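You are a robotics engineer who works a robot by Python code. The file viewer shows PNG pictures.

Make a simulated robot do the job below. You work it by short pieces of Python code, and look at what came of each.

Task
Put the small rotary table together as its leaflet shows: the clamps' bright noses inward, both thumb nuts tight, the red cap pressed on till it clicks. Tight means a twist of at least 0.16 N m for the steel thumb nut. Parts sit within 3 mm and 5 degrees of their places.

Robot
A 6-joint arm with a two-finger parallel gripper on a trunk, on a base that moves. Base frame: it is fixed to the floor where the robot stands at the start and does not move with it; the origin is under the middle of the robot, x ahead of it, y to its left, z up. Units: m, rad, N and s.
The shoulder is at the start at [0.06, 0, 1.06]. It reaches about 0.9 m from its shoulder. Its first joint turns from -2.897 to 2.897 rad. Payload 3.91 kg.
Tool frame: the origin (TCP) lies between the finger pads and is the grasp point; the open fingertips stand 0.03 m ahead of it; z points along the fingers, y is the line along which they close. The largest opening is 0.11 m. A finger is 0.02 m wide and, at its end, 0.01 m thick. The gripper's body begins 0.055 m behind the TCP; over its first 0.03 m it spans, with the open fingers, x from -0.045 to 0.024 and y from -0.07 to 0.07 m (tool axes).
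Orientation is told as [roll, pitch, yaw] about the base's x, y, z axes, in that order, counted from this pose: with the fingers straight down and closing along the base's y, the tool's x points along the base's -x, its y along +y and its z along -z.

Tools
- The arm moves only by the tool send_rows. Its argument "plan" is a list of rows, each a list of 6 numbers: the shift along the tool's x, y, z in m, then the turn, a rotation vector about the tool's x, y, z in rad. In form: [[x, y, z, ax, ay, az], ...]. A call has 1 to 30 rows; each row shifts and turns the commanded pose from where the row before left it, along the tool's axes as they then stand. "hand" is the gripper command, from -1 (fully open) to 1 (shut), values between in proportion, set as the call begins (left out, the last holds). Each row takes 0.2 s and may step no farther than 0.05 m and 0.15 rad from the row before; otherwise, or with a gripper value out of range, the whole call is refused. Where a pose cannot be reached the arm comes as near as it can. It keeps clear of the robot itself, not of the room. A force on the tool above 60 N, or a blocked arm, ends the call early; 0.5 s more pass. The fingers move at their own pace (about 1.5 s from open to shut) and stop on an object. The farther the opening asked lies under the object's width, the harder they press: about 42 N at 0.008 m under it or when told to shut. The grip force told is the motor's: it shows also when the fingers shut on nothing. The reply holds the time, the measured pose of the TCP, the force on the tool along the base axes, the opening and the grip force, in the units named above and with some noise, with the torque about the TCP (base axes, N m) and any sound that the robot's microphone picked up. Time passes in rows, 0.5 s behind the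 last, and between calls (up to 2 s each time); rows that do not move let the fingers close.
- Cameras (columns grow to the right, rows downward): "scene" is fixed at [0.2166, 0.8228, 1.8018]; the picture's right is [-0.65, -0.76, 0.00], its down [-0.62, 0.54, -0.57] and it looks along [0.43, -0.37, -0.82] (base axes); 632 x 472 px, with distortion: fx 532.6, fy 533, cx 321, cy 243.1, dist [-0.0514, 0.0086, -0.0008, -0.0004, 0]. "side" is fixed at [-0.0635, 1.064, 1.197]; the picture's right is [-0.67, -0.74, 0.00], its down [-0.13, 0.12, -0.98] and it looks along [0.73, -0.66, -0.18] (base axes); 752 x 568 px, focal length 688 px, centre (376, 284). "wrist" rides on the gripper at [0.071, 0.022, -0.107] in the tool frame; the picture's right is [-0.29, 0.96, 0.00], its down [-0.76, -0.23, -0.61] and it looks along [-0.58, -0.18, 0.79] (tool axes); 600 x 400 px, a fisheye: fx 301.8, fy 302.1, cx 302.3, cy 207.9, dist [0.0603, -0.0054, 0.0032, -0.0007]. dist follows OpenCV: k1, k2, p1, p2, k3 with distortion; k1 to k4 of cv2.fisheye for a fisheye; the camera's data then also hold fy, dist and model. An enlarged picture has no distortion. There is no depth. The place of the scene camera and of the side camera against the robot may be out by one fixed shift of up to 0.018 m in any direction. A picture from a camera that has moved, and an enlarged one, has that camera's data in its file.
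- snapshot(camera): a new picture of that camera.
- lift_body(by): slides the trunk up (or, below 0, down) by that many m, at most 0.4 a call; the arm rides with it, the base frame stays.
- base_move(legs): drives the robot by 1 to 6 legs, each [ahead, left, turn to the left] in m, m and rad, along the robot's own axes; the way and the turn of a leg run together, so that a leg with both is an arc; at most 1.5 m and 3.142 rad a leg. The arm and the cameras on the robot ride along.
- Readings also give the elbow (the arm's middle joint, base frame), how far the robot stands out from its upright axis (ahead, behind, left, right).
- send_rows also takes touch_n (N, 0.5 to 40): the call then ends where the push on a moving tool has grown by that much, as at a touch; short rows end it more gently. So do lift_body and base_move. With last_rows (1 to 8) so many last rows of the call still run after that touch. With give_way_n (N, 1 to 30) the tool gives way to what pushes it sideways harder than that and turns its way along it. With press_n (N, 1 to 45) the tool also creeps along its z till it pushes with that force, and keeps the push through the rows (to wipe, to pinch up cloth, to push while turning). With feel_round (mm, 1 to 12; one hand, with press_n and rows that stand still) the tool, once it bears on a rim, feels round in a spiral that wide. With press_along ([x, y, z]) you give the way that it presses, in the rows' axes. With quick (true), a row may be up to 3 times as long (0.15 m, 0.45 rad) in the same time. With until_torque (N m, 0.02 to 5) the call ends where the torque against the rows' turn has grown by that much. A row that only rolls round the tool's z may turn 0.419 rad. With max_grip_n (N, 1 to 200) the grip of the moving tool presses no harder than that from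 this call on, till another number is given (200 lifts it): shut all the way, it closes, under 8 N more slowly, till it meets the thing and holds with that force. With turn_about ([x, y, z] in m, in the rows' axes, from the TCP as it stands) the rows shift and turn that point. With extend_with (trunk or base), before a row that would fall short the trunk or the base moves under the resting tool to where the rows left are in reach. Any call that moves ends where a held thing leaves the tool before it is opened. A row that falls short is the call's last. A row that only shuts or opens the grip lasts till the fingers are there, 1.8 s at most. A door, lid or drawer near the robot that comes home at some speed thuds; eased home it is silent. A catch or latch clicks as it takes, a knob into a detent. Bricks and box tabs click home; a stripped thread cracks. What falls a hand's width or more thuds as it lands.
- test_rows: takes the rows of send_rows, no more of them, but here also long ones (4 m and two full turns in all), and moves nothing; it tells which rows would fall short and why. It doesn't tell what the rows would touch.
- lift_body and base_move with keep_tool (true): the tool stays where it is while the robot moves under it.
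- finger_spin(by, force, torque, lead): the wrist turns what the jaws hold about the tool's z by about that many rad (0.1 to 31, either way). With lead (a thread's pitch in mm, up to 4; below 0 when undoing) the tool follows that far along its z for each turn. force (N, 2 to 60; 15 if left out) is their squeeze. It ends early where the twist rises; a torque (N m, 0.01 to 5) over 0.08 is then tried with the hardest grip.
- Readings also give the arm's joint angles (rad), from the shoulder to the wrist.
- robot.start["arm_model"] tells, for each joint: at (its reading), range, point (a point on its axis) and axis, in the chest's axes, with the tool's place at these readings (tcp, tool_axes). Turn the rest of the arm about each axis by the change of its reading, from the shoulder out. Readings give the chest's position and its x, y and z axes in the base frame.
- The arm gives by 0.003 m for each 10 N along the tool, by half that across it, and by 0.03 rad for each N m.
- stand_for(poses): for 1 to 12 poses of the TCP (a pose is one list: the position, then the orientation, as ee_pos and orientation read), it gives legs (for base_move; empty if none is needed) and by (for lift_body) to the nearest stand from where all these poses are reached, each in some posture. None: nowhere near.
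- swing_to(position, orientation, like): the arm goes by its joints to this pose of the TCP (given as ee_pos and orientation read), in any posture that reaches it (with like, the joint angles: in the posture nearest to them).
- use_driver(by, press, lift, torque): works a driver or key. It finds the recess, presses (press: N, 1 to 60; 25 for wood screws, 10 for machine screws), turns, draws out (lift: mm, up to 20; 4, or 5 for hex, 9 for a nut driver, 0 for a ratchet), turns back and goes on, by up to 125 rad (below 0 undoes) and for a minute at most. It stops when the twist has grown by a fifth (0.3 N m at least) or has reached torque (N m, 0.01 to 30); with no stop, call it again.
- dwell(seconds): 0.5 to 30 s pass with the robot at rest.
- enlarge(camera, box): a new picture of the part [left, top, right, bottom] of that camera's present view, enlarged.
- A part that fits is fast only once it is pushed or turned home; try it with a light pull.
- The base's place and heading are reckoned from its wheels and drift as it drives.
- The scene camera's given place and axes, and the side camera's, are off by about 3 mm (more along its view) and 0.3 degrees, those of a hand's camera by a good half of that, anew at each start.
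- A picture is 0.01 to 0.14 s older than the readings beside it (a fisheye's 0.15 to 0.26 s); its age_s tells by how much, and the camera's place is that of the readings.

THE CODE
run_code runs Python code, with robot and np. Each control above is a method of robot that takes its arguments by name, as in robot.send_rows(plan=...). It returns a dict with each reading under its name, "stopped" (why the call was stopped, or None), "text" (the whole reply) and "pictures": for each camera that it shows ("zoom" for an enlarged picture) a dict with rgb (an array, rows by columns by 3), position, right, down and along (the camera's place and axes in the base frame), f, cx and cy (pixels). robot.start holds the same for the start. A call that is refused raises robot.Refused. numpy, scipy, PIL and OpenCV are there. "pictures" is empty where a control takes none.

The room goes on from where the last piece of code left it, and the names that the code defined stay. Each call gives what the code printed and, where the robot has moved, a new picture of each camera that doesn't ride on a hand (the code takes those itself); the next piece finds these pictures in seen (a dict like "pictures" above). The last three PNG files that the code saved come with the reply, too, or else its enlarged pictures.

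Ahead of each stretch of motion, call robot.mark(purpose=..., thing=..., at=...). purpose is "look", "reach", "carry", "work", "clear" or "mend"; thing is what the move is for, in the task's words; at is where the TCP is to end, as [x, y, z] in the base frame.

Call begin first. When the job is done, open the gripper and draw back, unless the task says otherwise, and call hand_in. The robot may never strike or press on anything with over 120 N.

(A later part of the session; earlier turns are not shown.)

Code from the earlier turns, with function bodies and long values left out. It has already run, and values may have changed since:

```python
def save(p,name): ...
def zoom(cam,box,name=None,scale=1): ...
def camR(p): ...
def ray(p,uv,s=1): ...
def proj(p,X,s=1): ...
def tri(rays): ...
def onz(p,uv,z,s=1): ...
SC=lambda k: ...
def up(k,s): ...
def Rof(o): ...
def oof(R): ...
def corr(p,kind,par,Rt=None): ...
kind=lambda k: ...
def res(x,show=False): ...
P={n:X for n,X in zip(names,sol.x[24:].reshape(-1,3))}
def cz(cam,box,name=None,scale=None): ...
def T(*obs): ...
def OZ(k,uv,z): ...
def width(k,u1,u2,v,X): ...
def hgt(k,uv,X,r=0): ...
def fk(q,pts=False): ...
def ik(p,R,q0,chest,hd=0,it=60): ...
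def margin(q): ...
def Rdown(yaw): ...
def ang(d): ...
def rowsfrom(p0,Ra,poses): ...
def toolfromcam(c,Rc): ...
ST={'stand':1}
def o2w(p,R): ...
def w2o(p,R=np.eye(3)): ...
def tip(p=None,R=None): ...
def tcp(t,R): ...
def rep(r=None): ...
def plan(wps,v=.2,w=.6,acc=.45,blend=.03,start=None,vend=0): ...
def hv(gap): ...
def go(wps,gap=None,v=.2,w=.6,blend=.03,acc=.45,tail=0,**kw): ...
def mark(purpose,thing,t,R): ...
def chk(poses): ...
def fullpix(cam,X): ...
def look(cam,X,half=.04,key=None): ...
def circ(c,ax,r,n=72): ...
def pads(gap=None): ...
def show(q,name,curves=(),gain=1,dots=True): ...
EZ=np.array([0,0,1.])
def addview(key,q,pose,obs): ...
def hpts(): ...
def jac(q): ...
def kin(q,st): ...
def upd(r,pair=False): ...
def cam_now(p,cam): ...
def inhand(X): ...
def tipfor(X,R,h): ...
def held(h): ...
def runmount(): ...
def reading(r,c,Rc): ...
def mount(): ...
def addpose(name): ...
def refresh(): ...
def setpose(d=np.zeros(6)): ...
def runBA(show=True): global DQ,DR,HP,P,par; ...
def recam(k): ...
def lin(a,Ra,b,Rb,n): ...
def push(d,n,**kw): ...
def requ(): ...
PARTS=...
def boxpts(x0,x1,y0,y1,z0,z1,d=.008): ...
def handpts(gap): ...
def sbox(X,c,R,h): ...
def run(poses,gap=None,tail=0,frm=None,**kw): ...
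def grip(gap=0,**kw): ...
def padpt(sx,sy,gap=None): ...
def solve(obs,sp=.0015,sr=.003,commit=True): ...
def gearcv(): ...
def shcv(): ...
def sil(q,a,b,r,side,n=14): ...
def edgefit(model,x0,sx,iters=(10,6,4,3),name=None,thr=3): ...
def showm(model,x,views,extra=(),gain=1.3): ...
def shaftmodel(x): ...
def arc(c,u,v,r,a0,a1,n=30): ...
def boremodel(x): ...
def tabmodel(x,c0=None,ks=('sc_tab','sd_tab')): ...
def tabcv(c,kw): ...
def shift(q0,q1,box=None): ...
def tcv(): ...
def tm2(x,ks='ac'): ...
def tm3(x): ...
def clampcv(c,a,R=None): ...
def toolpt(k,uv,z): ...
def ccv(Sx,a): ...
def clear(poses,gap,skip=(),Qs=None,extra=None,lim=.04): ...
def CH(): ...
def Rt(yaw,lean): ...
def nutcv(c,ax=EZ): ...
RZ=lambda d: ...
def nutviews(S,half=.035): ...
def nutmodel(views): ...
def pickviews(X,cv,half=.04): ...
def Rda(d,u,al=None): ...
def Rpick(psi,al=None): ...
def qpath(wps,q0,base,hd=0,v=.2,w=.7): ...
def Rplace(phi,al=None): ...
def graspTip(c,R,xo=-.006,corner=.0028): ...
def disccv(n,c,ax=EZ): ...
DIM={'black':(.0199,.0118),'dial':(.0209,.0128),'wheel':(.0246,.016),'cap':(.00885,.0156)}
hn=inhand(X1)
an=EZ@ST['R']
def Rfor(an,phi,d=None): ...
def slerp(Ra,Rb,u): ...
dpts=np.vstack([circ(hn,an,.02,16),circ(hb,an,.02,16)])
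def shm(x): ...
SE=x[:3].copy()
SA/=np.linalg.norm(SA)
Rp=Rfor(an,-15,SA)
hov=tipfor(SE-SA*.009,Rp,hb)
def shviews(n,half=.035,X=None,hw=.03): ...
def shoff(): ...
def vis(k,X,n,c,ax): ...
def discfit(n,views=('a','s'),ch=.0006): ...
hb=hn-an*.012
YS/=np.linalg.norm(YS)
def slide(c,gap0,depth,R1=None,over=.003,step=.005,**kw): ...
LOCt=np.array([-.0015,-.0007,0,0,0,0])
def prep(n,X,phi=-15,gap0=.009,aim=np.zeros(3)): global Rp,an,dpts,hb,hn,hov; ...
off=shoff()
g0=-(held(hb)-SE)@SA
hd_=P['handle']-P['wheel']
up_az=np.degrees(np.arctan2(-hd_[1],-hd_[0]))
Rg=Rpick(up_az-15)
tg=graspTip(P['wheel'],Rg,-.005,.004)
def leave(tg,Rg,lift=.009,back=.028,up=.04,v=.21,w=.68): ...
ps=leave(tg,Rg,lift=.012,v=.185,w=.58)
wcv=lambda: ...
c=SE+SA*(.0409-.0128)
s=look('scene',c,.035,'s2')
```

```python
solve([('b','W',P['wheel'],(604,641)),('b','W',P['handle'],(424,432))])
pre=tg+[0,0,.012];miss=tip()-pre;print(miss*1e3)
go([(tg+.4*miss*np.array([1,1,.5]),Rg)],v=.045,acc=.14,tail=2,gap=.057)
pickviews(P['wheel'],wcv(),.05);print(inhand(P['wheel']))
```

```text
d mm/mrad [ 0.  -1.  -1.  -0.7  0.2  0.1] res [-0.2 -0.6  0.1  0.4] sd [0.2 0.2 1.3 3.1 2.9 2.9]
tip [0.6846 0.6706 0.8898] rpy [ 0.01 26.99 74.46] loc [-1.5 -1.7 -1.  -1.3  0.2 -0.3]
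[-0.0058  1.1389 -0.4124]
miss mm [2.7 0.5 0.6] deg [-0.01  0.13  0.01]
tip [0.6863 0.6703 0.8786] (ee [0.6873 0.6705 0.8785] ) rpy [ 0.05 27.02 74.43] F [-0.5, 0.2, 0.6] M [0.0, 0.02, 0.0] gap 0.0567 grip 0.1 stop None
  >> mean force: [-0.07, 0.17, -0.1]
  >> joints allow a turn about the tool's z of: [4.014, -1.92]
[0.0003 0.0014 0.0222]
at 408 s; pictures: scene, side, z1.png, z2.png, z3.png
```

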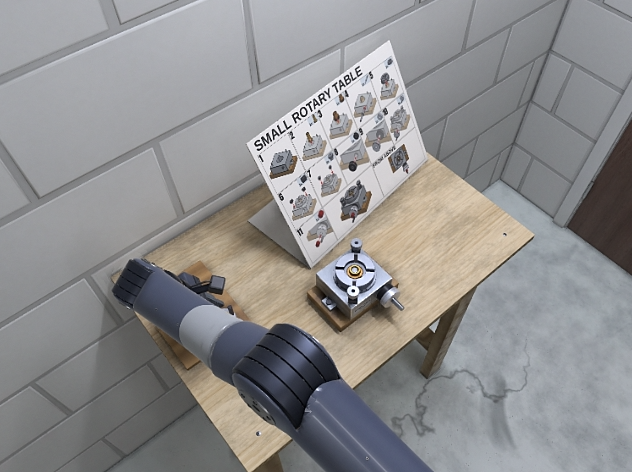

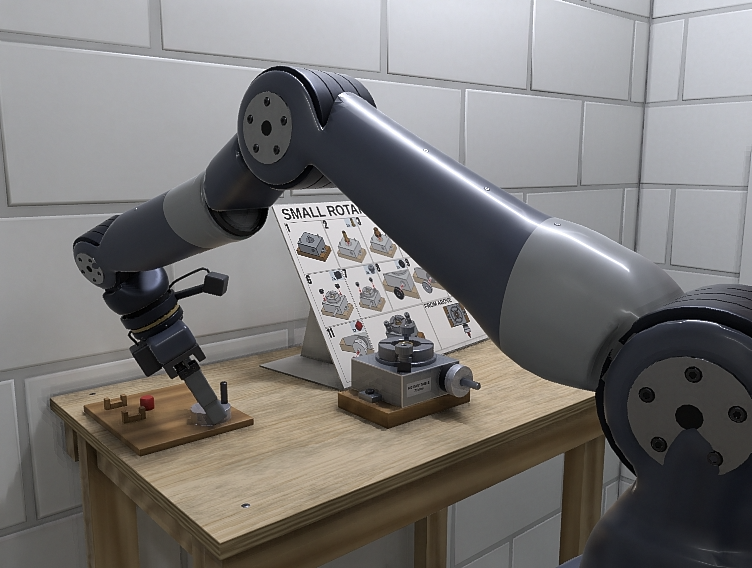

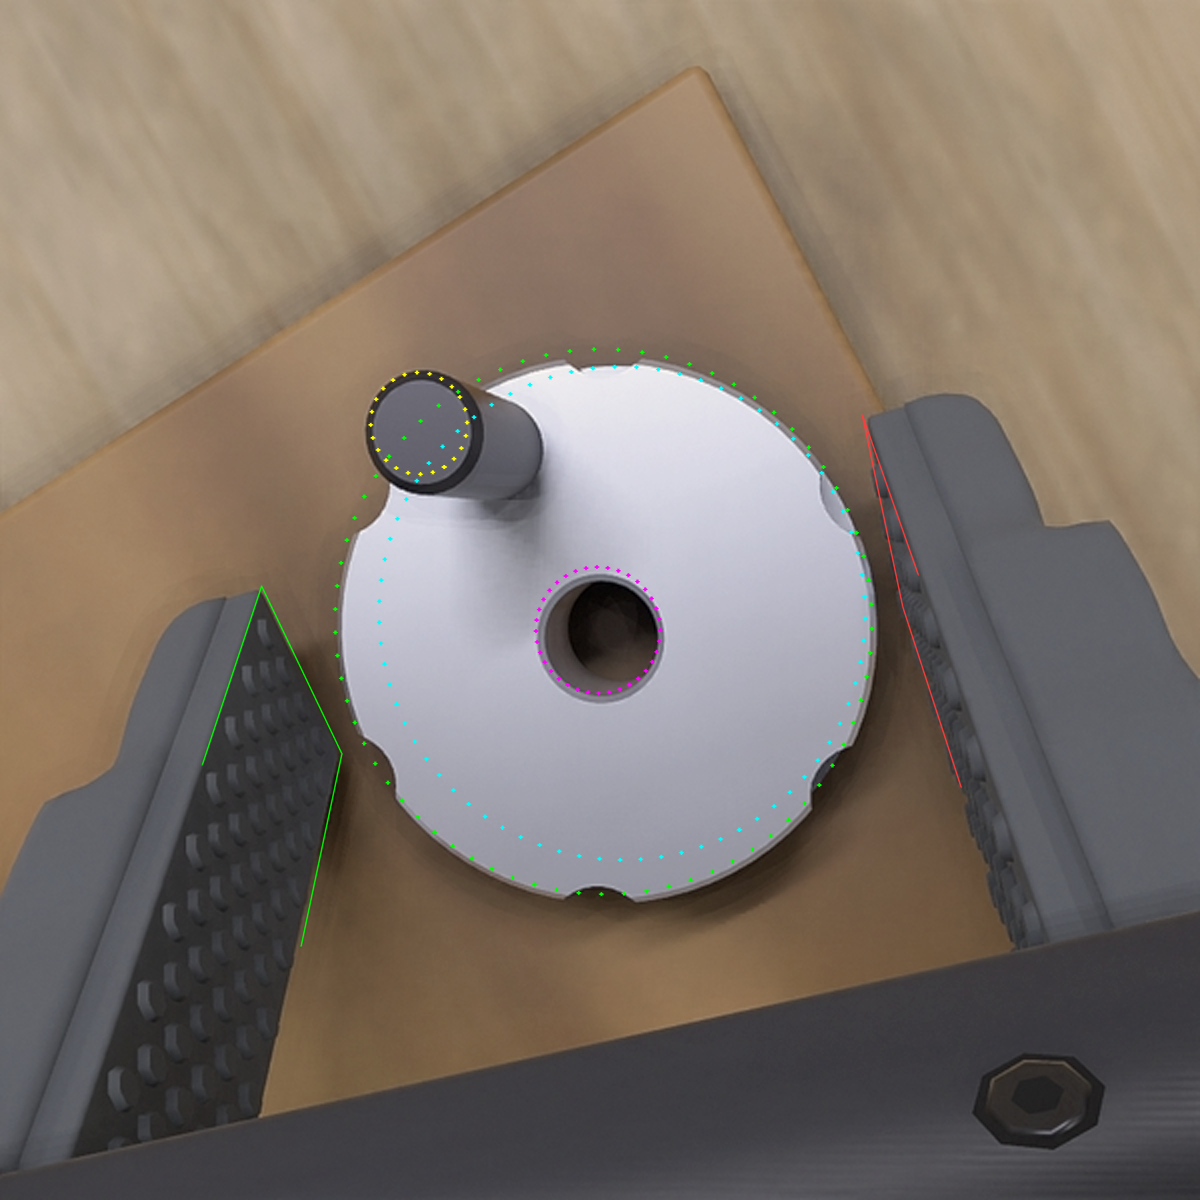

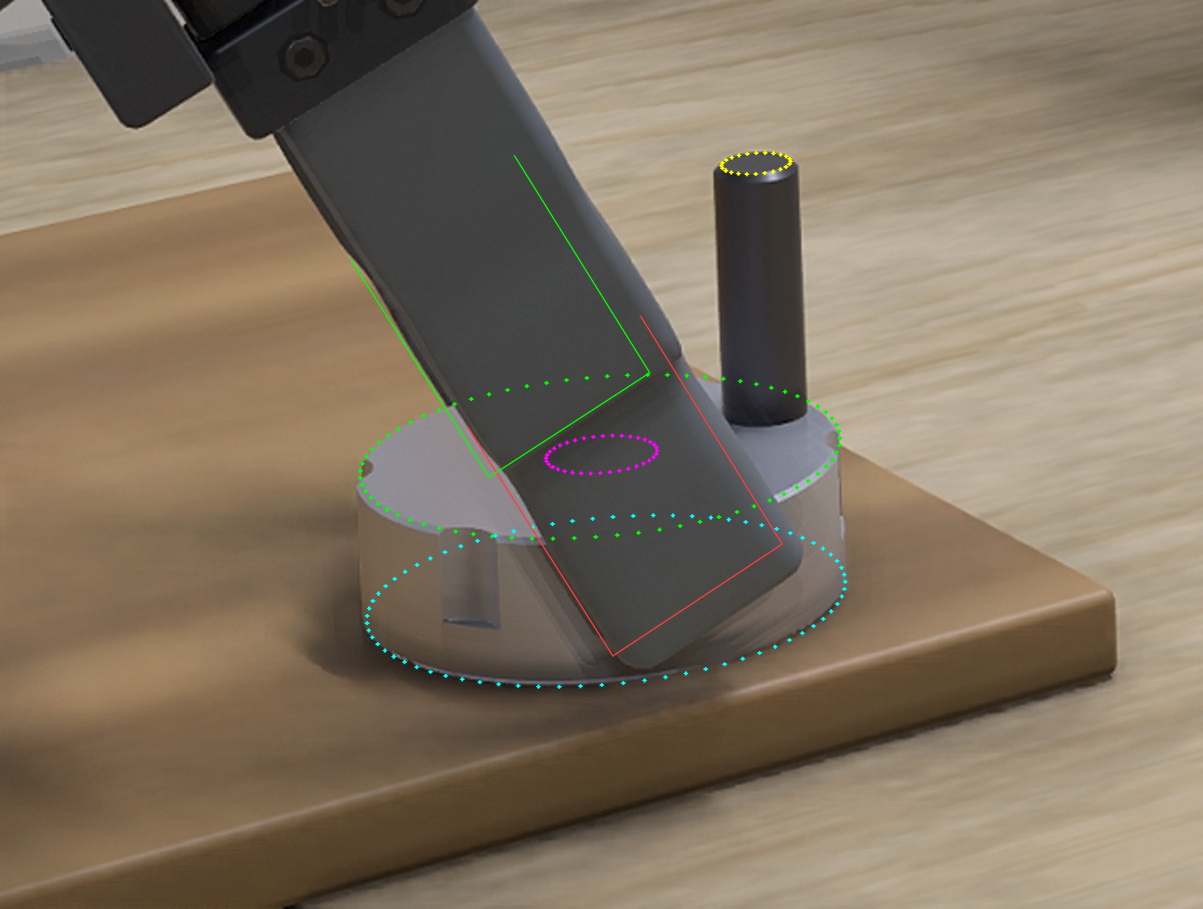

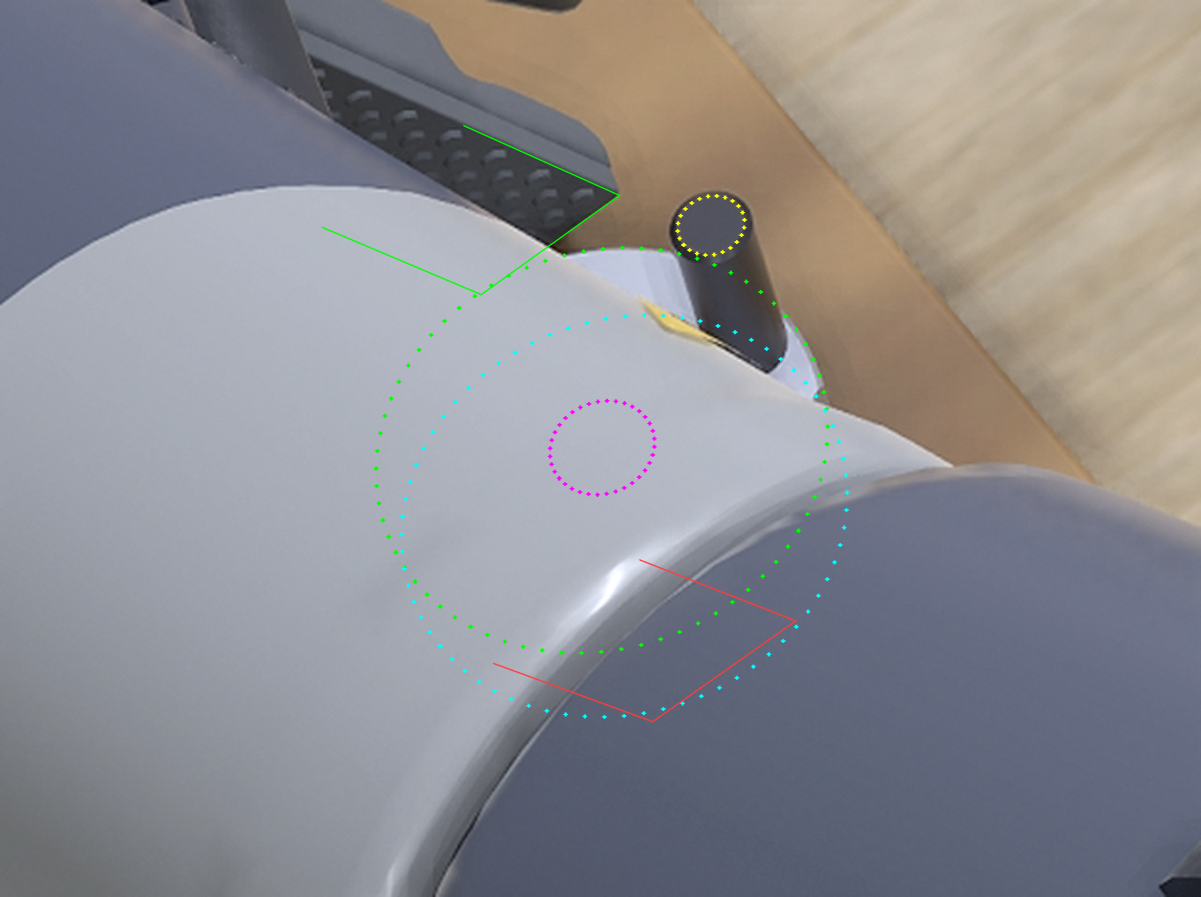

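```python
solve([('b','W',P['wheel'],(600,637)),('b','W',P['handle'],(421,431)),('s','H',padpt(1,1),(619,195),3)])
print(inhand(P['wheel']))
grip(0)
pickviews(P['wheel'],wcv(),.05)
```

```text
d mm/mrad [-0.3 -0.4  1.7 -0.9 -0.3 -0.6] res [ -0.3  -1.3   1.1   0.2  59.3 139.5] sd [0.3 0.3 1.8 3.2 3.  3.1]
tip [0.686  0.6699 0.8803] rpy [ 0.01 27.06 74.38] loc [-2.3 -1.9  0.8 -1.3 -1.8 -0.9]
[-0.0009  0.0013  0.0235]
miss mm [ 0.8 -0.4 -0.2] deg [-0.11  0.16  0.08]
tip [0.6865 0.6696 0.8802] (ee [0.6863 0.6696 0.8795] ) rpy [ 0.06 27.12 74.43] F [-0.2, -0.6, 0.4] M [0.04, -0.04, -0.01] gap 0.0487 grip 41.8 stop None
  >> mean force: [-0.05, 0.16, 0.13]
  >> joints allow a turn about the tool's z of: [4.014, -1.92]
at 409 s; pictures: scene, side, z1.png, z2.png, z3.png
```

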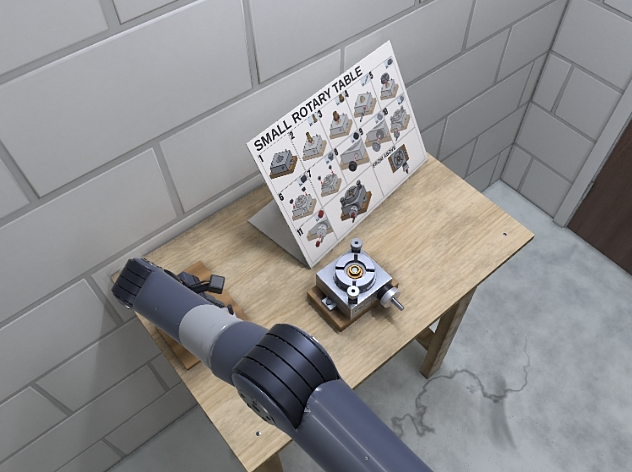

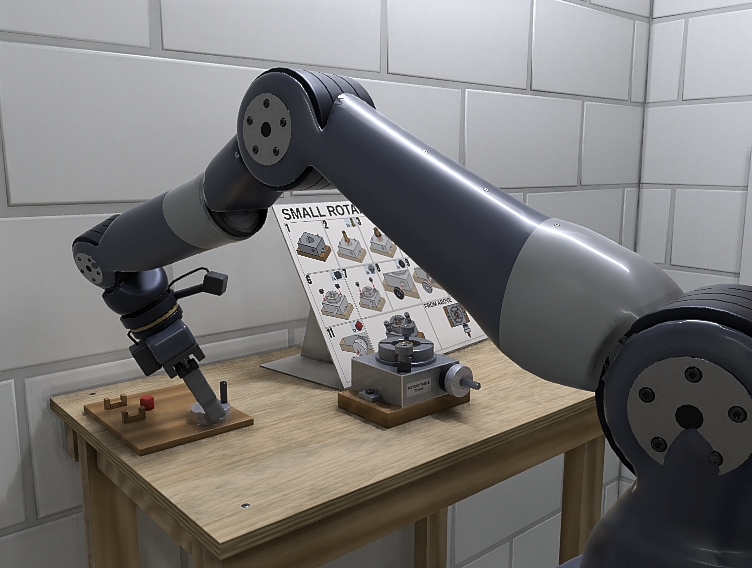

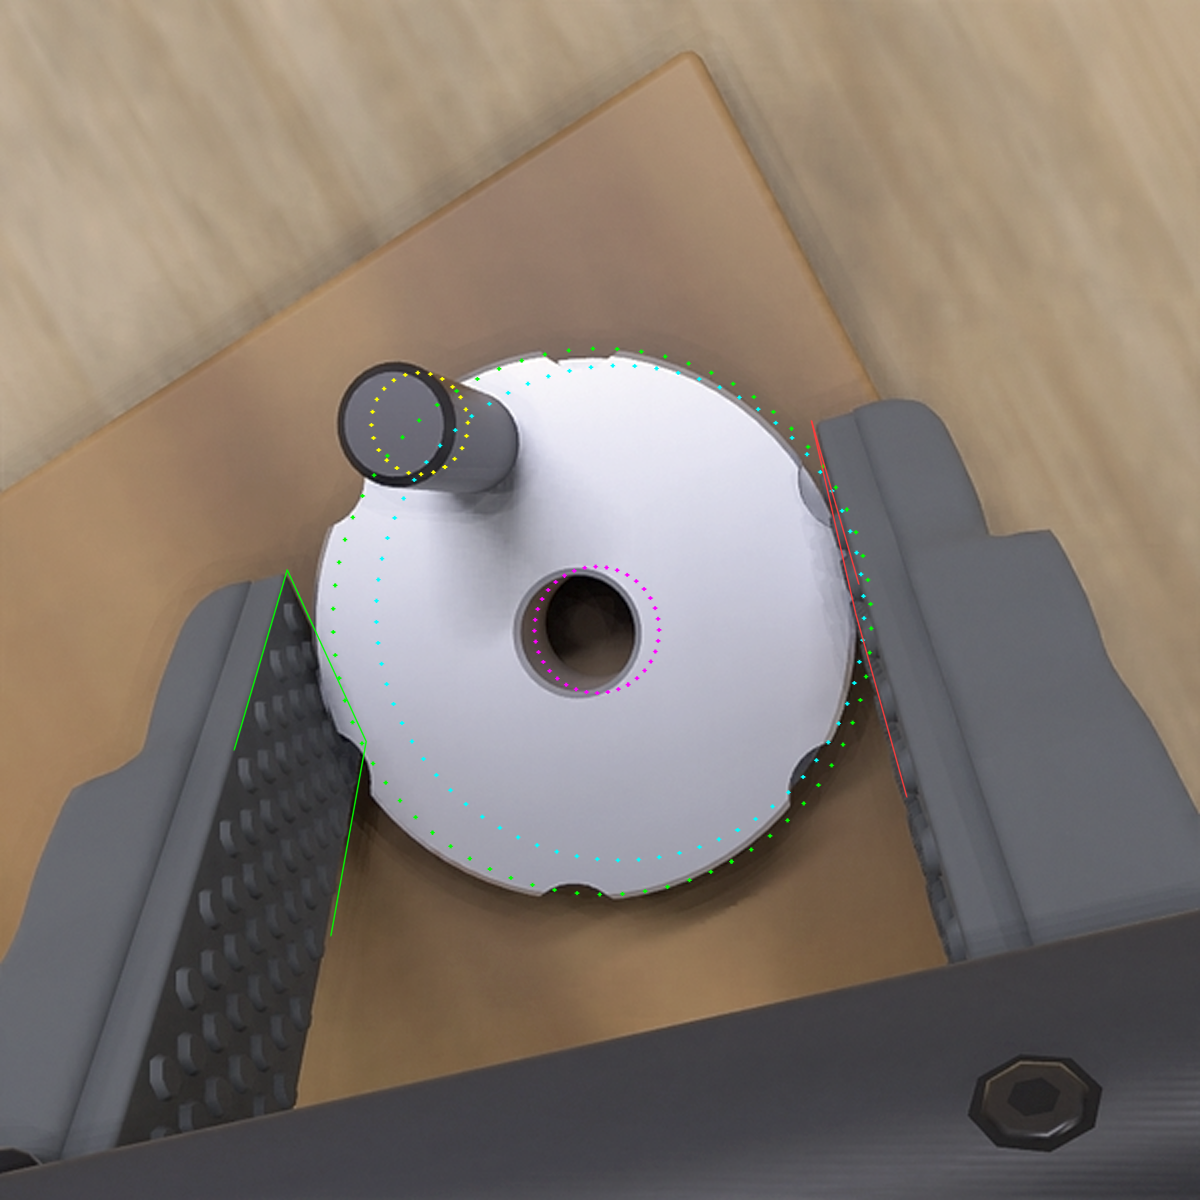

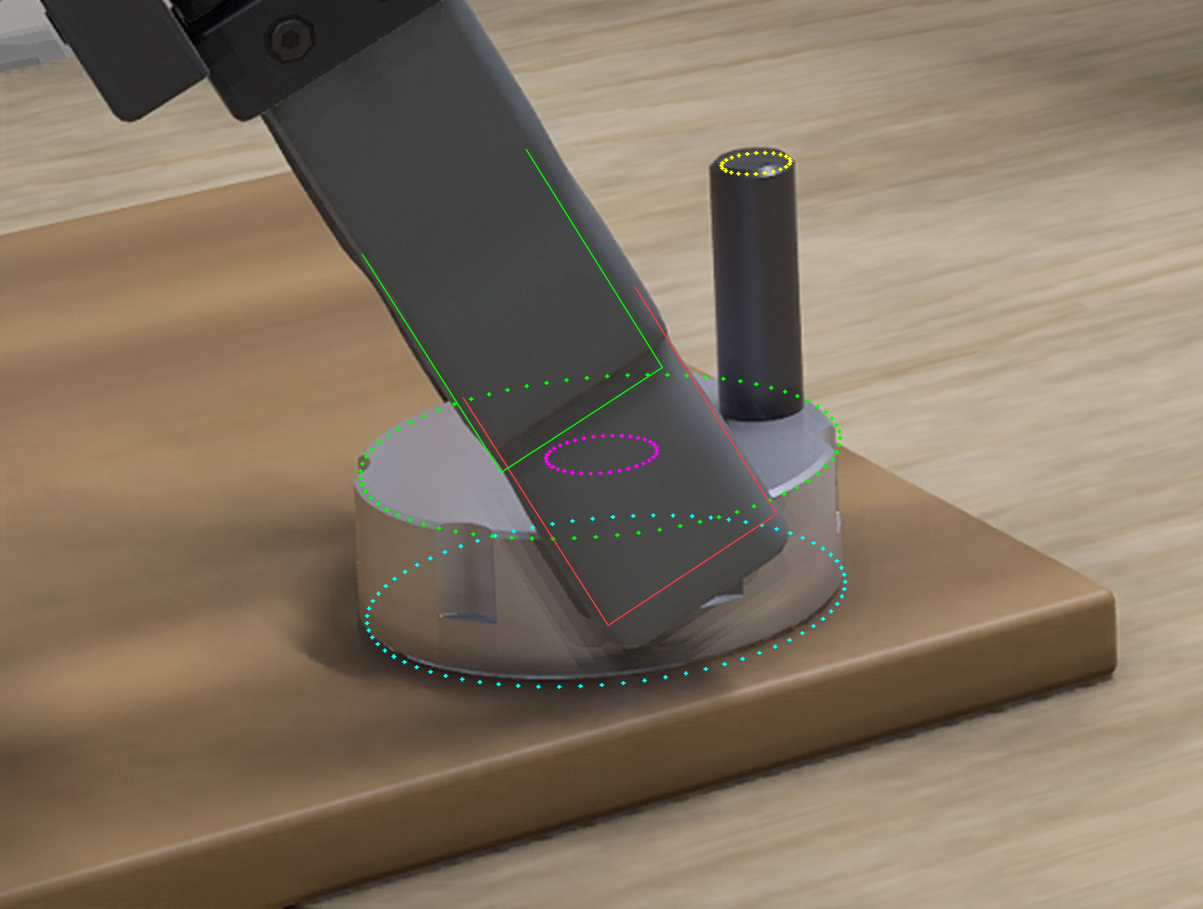

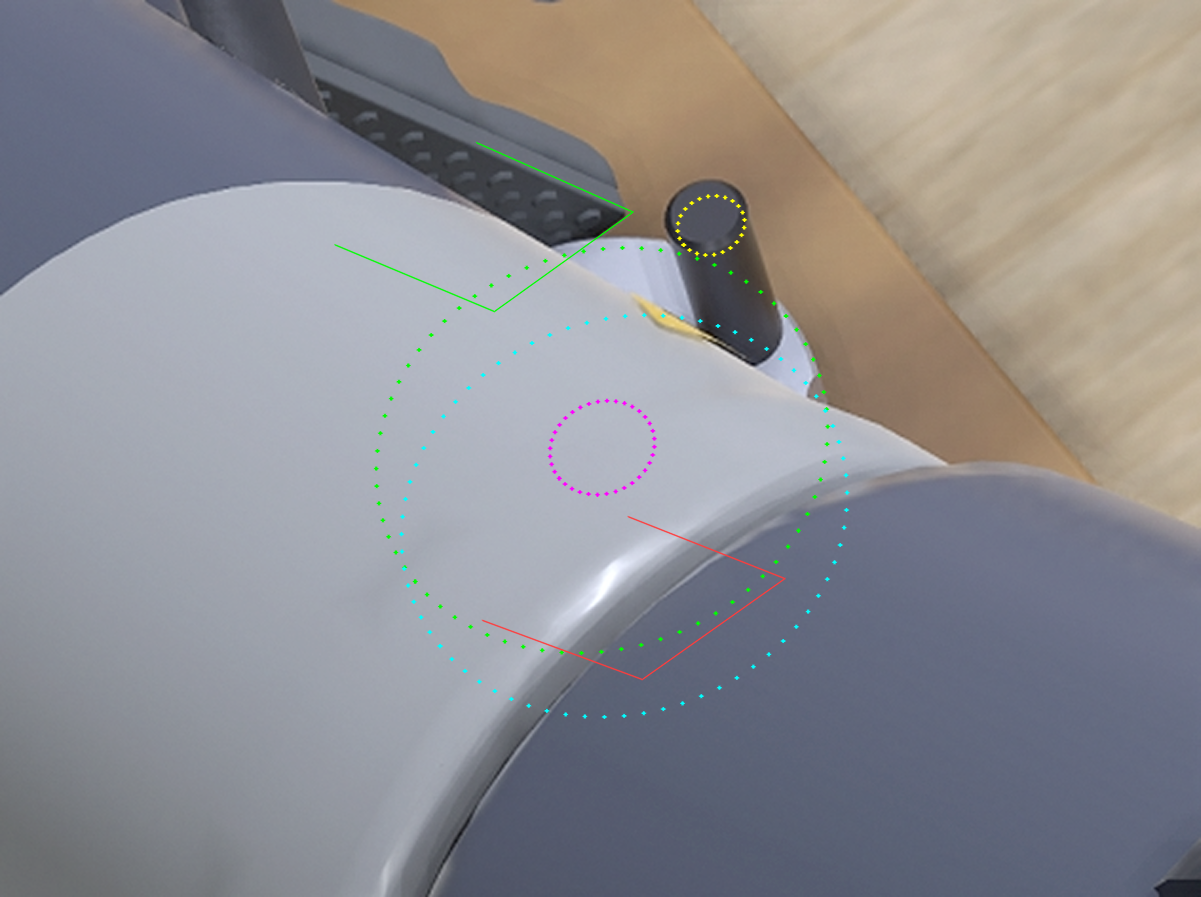

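```python
Xh,e=T(('a',(752,158)),('s',(706,214)));print(Xh,e,(Xh-P['handle'])*1e3)
Xh[2]=P['handle'][2];X1=P['wheel']+(Xh-P['handle'])
solve([('b','W',X1,(577,632)),('b','W',Xh,(393,424)),('s','H',padpt(1,-1),(626,213),3)],sp=.002)
DIM['wheel']=(.0246,.016);PARTS.pop('handle',None);hh=inhand(Xh)
ps=prep('wheel',X1,aim=-EZ*.0007-YS*.0003)
print('handle at place',Rp@(hh-hn))
t0=tip();R=ST['R']
wps=[(t0+[0,0,.03],R),(np.array([t0[0]-.03,t0[1]-.015,.955]),slerp(R,Rp,.08)),(np.array([.52,.555,.985]),slerp(R,Rp,.58)),(hov+[-.012,.04,.025],slerp(R,Rp,.95)),(hov+[-.008,0,0],Rp),(hov,Rp)]
ps=plan(wps,v=.18,w=.55,blend=.03)
clear(ps,.049,extra=np.vstack([dpts,circ(hh,an,.0044,8)]),lim=.06)
rows=rowsfrom(ST['p'],ST['R'],ps);print(len(rows),np.linalg.norm(np.array(rows)[:,3:],axis=1).max(),np.linalg.norm(np.array(rows)[:,:3],axis=1).max())
```

```text
[0.6869 0.6541 0.9136] [0.01 0.01] [ 1.3493 -0.3593  0.1389]
d mm/mrad [-0.3  0.6  0.3 -1.  -0.9  0.1] res [-0.5 -0.9  0.8  0.3  0.9  0.7] sd [0.2 0.2 1.  3.1 3.1 2.9]
tip [0.6862 0.6701 0.8805] rpy [-0.01 27.16 74.4 ] loc [-2.3 -0.7  1.  -0.2 -3.5 -1.3]
[-0.0007  0.      0.0238] [ 0.4564 -0.0002 -0.8898]
handle at place [-0.0278  0.0006 -0.0193]
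rows 23 ik err 0.0 margin 0.49 max dq 0.24 q end [ 1.06  0.8   0.    2.02  1.8   1.01 -2.5 ]
{'tray': (9.4, 0), 'shaft': (9.4, 22), 'bench': (18.2, 0), 'shaft2': (25.2, 22), 'nutN': (27.3, 15), 'dialP': (31.7, 22), 'clampN': (35.7, 15), 'housing': (38.8, 15), 'blackP': (44.1, 22), 'cap': (52.1, 0), 'table': (54.9, 15), 'cr2': (57.4, 0), 'flange': (58.4, 16)}
23 0.10653672290978597 0.03629391686972476
at 409 s; pictures: none, as the robot has not moved
```

```python
mark('carry','handwheel',hov+SA*.037,Rp)
ST['loc']=np.array([-.002,-.0018,-.0003,0,0,0])
run(ps,tail=4)
shviews('wheel',.04,hw=.036);shoff()
```

```text
miss mm [-0.2 -1.6 -3.3] deg [ 0.01 -0.06  0.04]
tip [0.45   0.409  0.9001] (ee [0.4496 0.4097 0.8993] ) rpy [ 30.39 -59.22 -28.04] F [-0.3, -0.2, -0.7] M [-0.01, 0.03, -0.02] gap 0.0487 grip 41.8 stop None
  >> mean force: [-0.02, -0.11, -0.78]
  >> joints allow a turn about the tool's z of: [5.411, -0.349]
along,left,up mm [-9.17 -1.84 -3.97] tilt deg [0.02 0.04]
at 415 s; pictures: scene, side, z1.png, z2.png, z3.png
```

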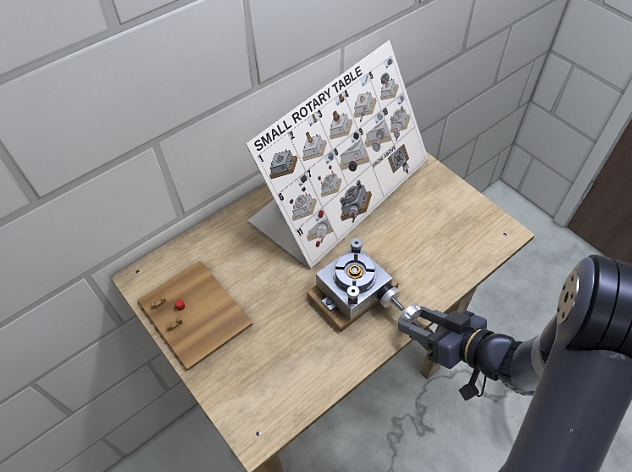

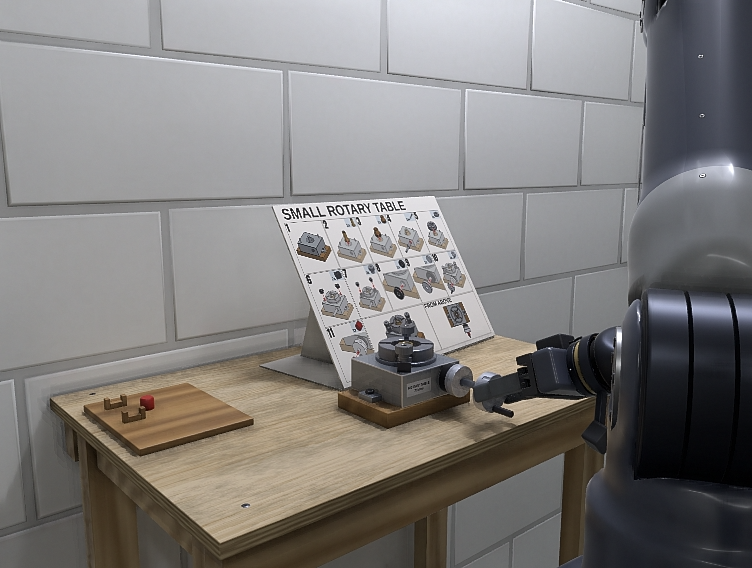

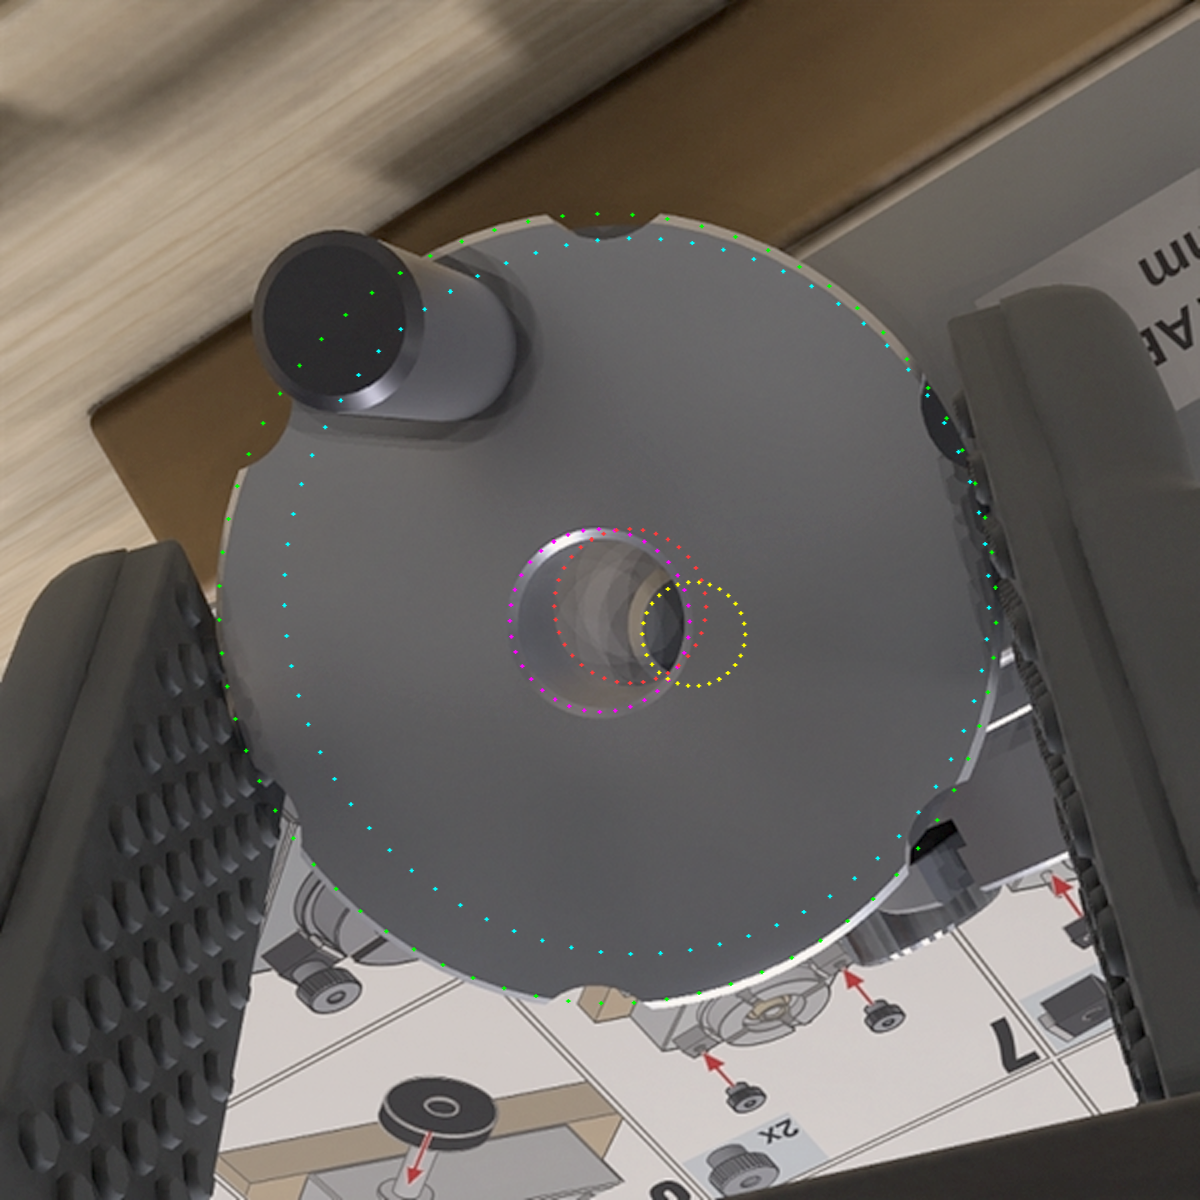

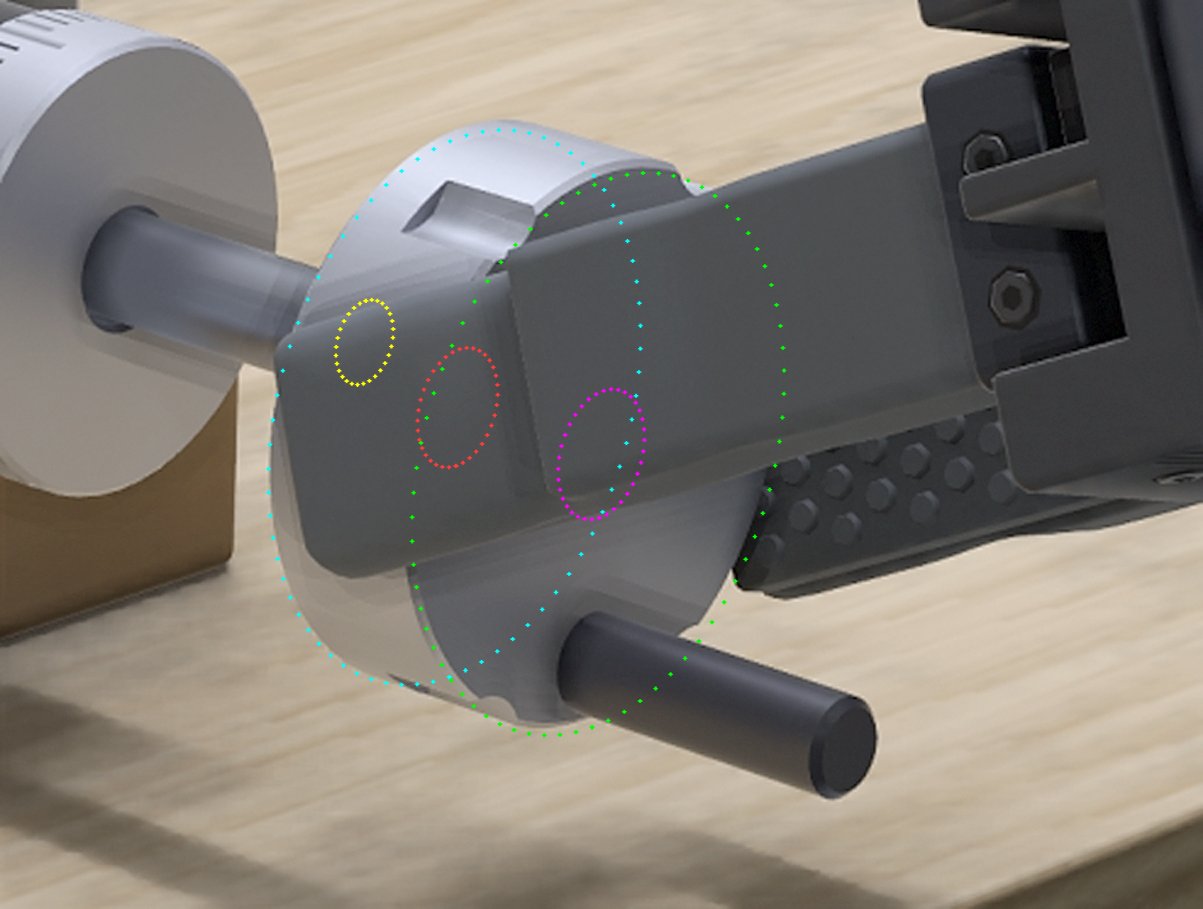

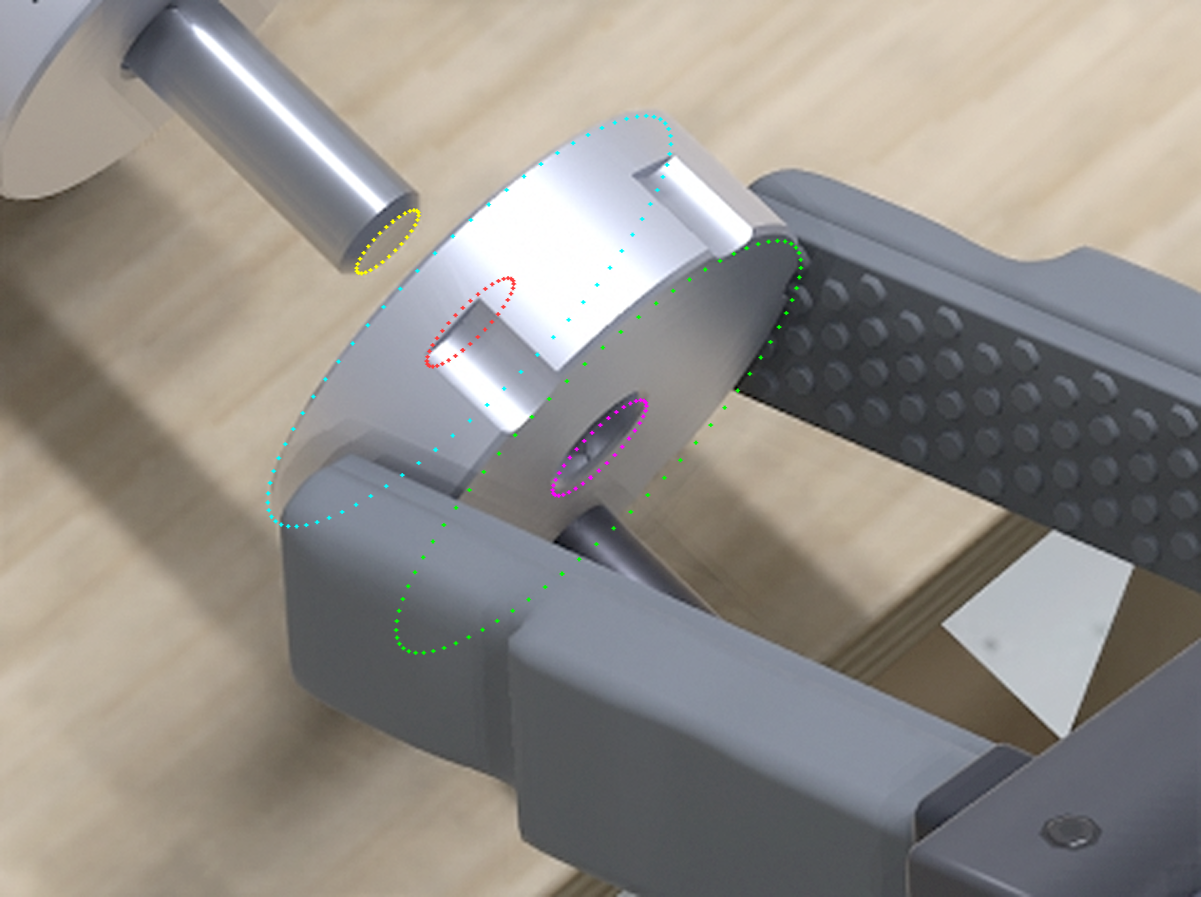

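```python
dh=toolpt('b',(601,623),hn[2])-hn;dh-=an*(dh@an);print(dh*1e3);hn=hn+dh;hb=hb+dh;hh=hh+dh
solve([('b','W',SE,(697,626),3),('s','H',hn,(600,442),1.5),('a','H',hh,(843,747),3)],sp=.003);off=shoff()
g0=-(held(hb)-SE)@SA
push(-off*.85+SA*(g0-.0035),3,tail=3)
shviews('wheel',.04,hw=.036);shoff()
```

```text
[-0.1579  0.08   -0.081 ]
d mm/mrad [ 0.2 -0.2  0.4  0.4 -0.  -1.4] res [-1.2  0.3 -0.1 -0.6  2.6  0.8] sd [0.2 0.2 0.3 3.  2.9 3.4]
tip [0.4502 0.4087 0.9005] rpy [ 30.43 -59.21 -28.16] loc [-1.8 -2.   0.1  0.4  0.4 -1.7]
along,left,up mm [-8.94 -2.08 -3.37] tilt deg [-0.06  0.04]
miss mm [ 0.8 -0.  -0.1] deg [0.01 0.07 0.07]
tip [0.4562 0.4104 0.9033] (ee [0.457  0.4107 0.9031] ) rpy [ 30.42 -59.18 -28.12] F [0.4, 0.0, -1.2] M [0.01, 0.05, -0.01] gap 0.0487 grip 42.1 stop None
  >> mean force: [-0.22, 0.13, -0.9]
  >> joints allow a turn about the tool's z of: [5.411, -0.524]
along,left,up mm [-2.97 -0.31 -0.55] tilt deg [-0.03  0.01]
at 416 s; pictures: scene, side, z1.png, z2.png, z3.png
```

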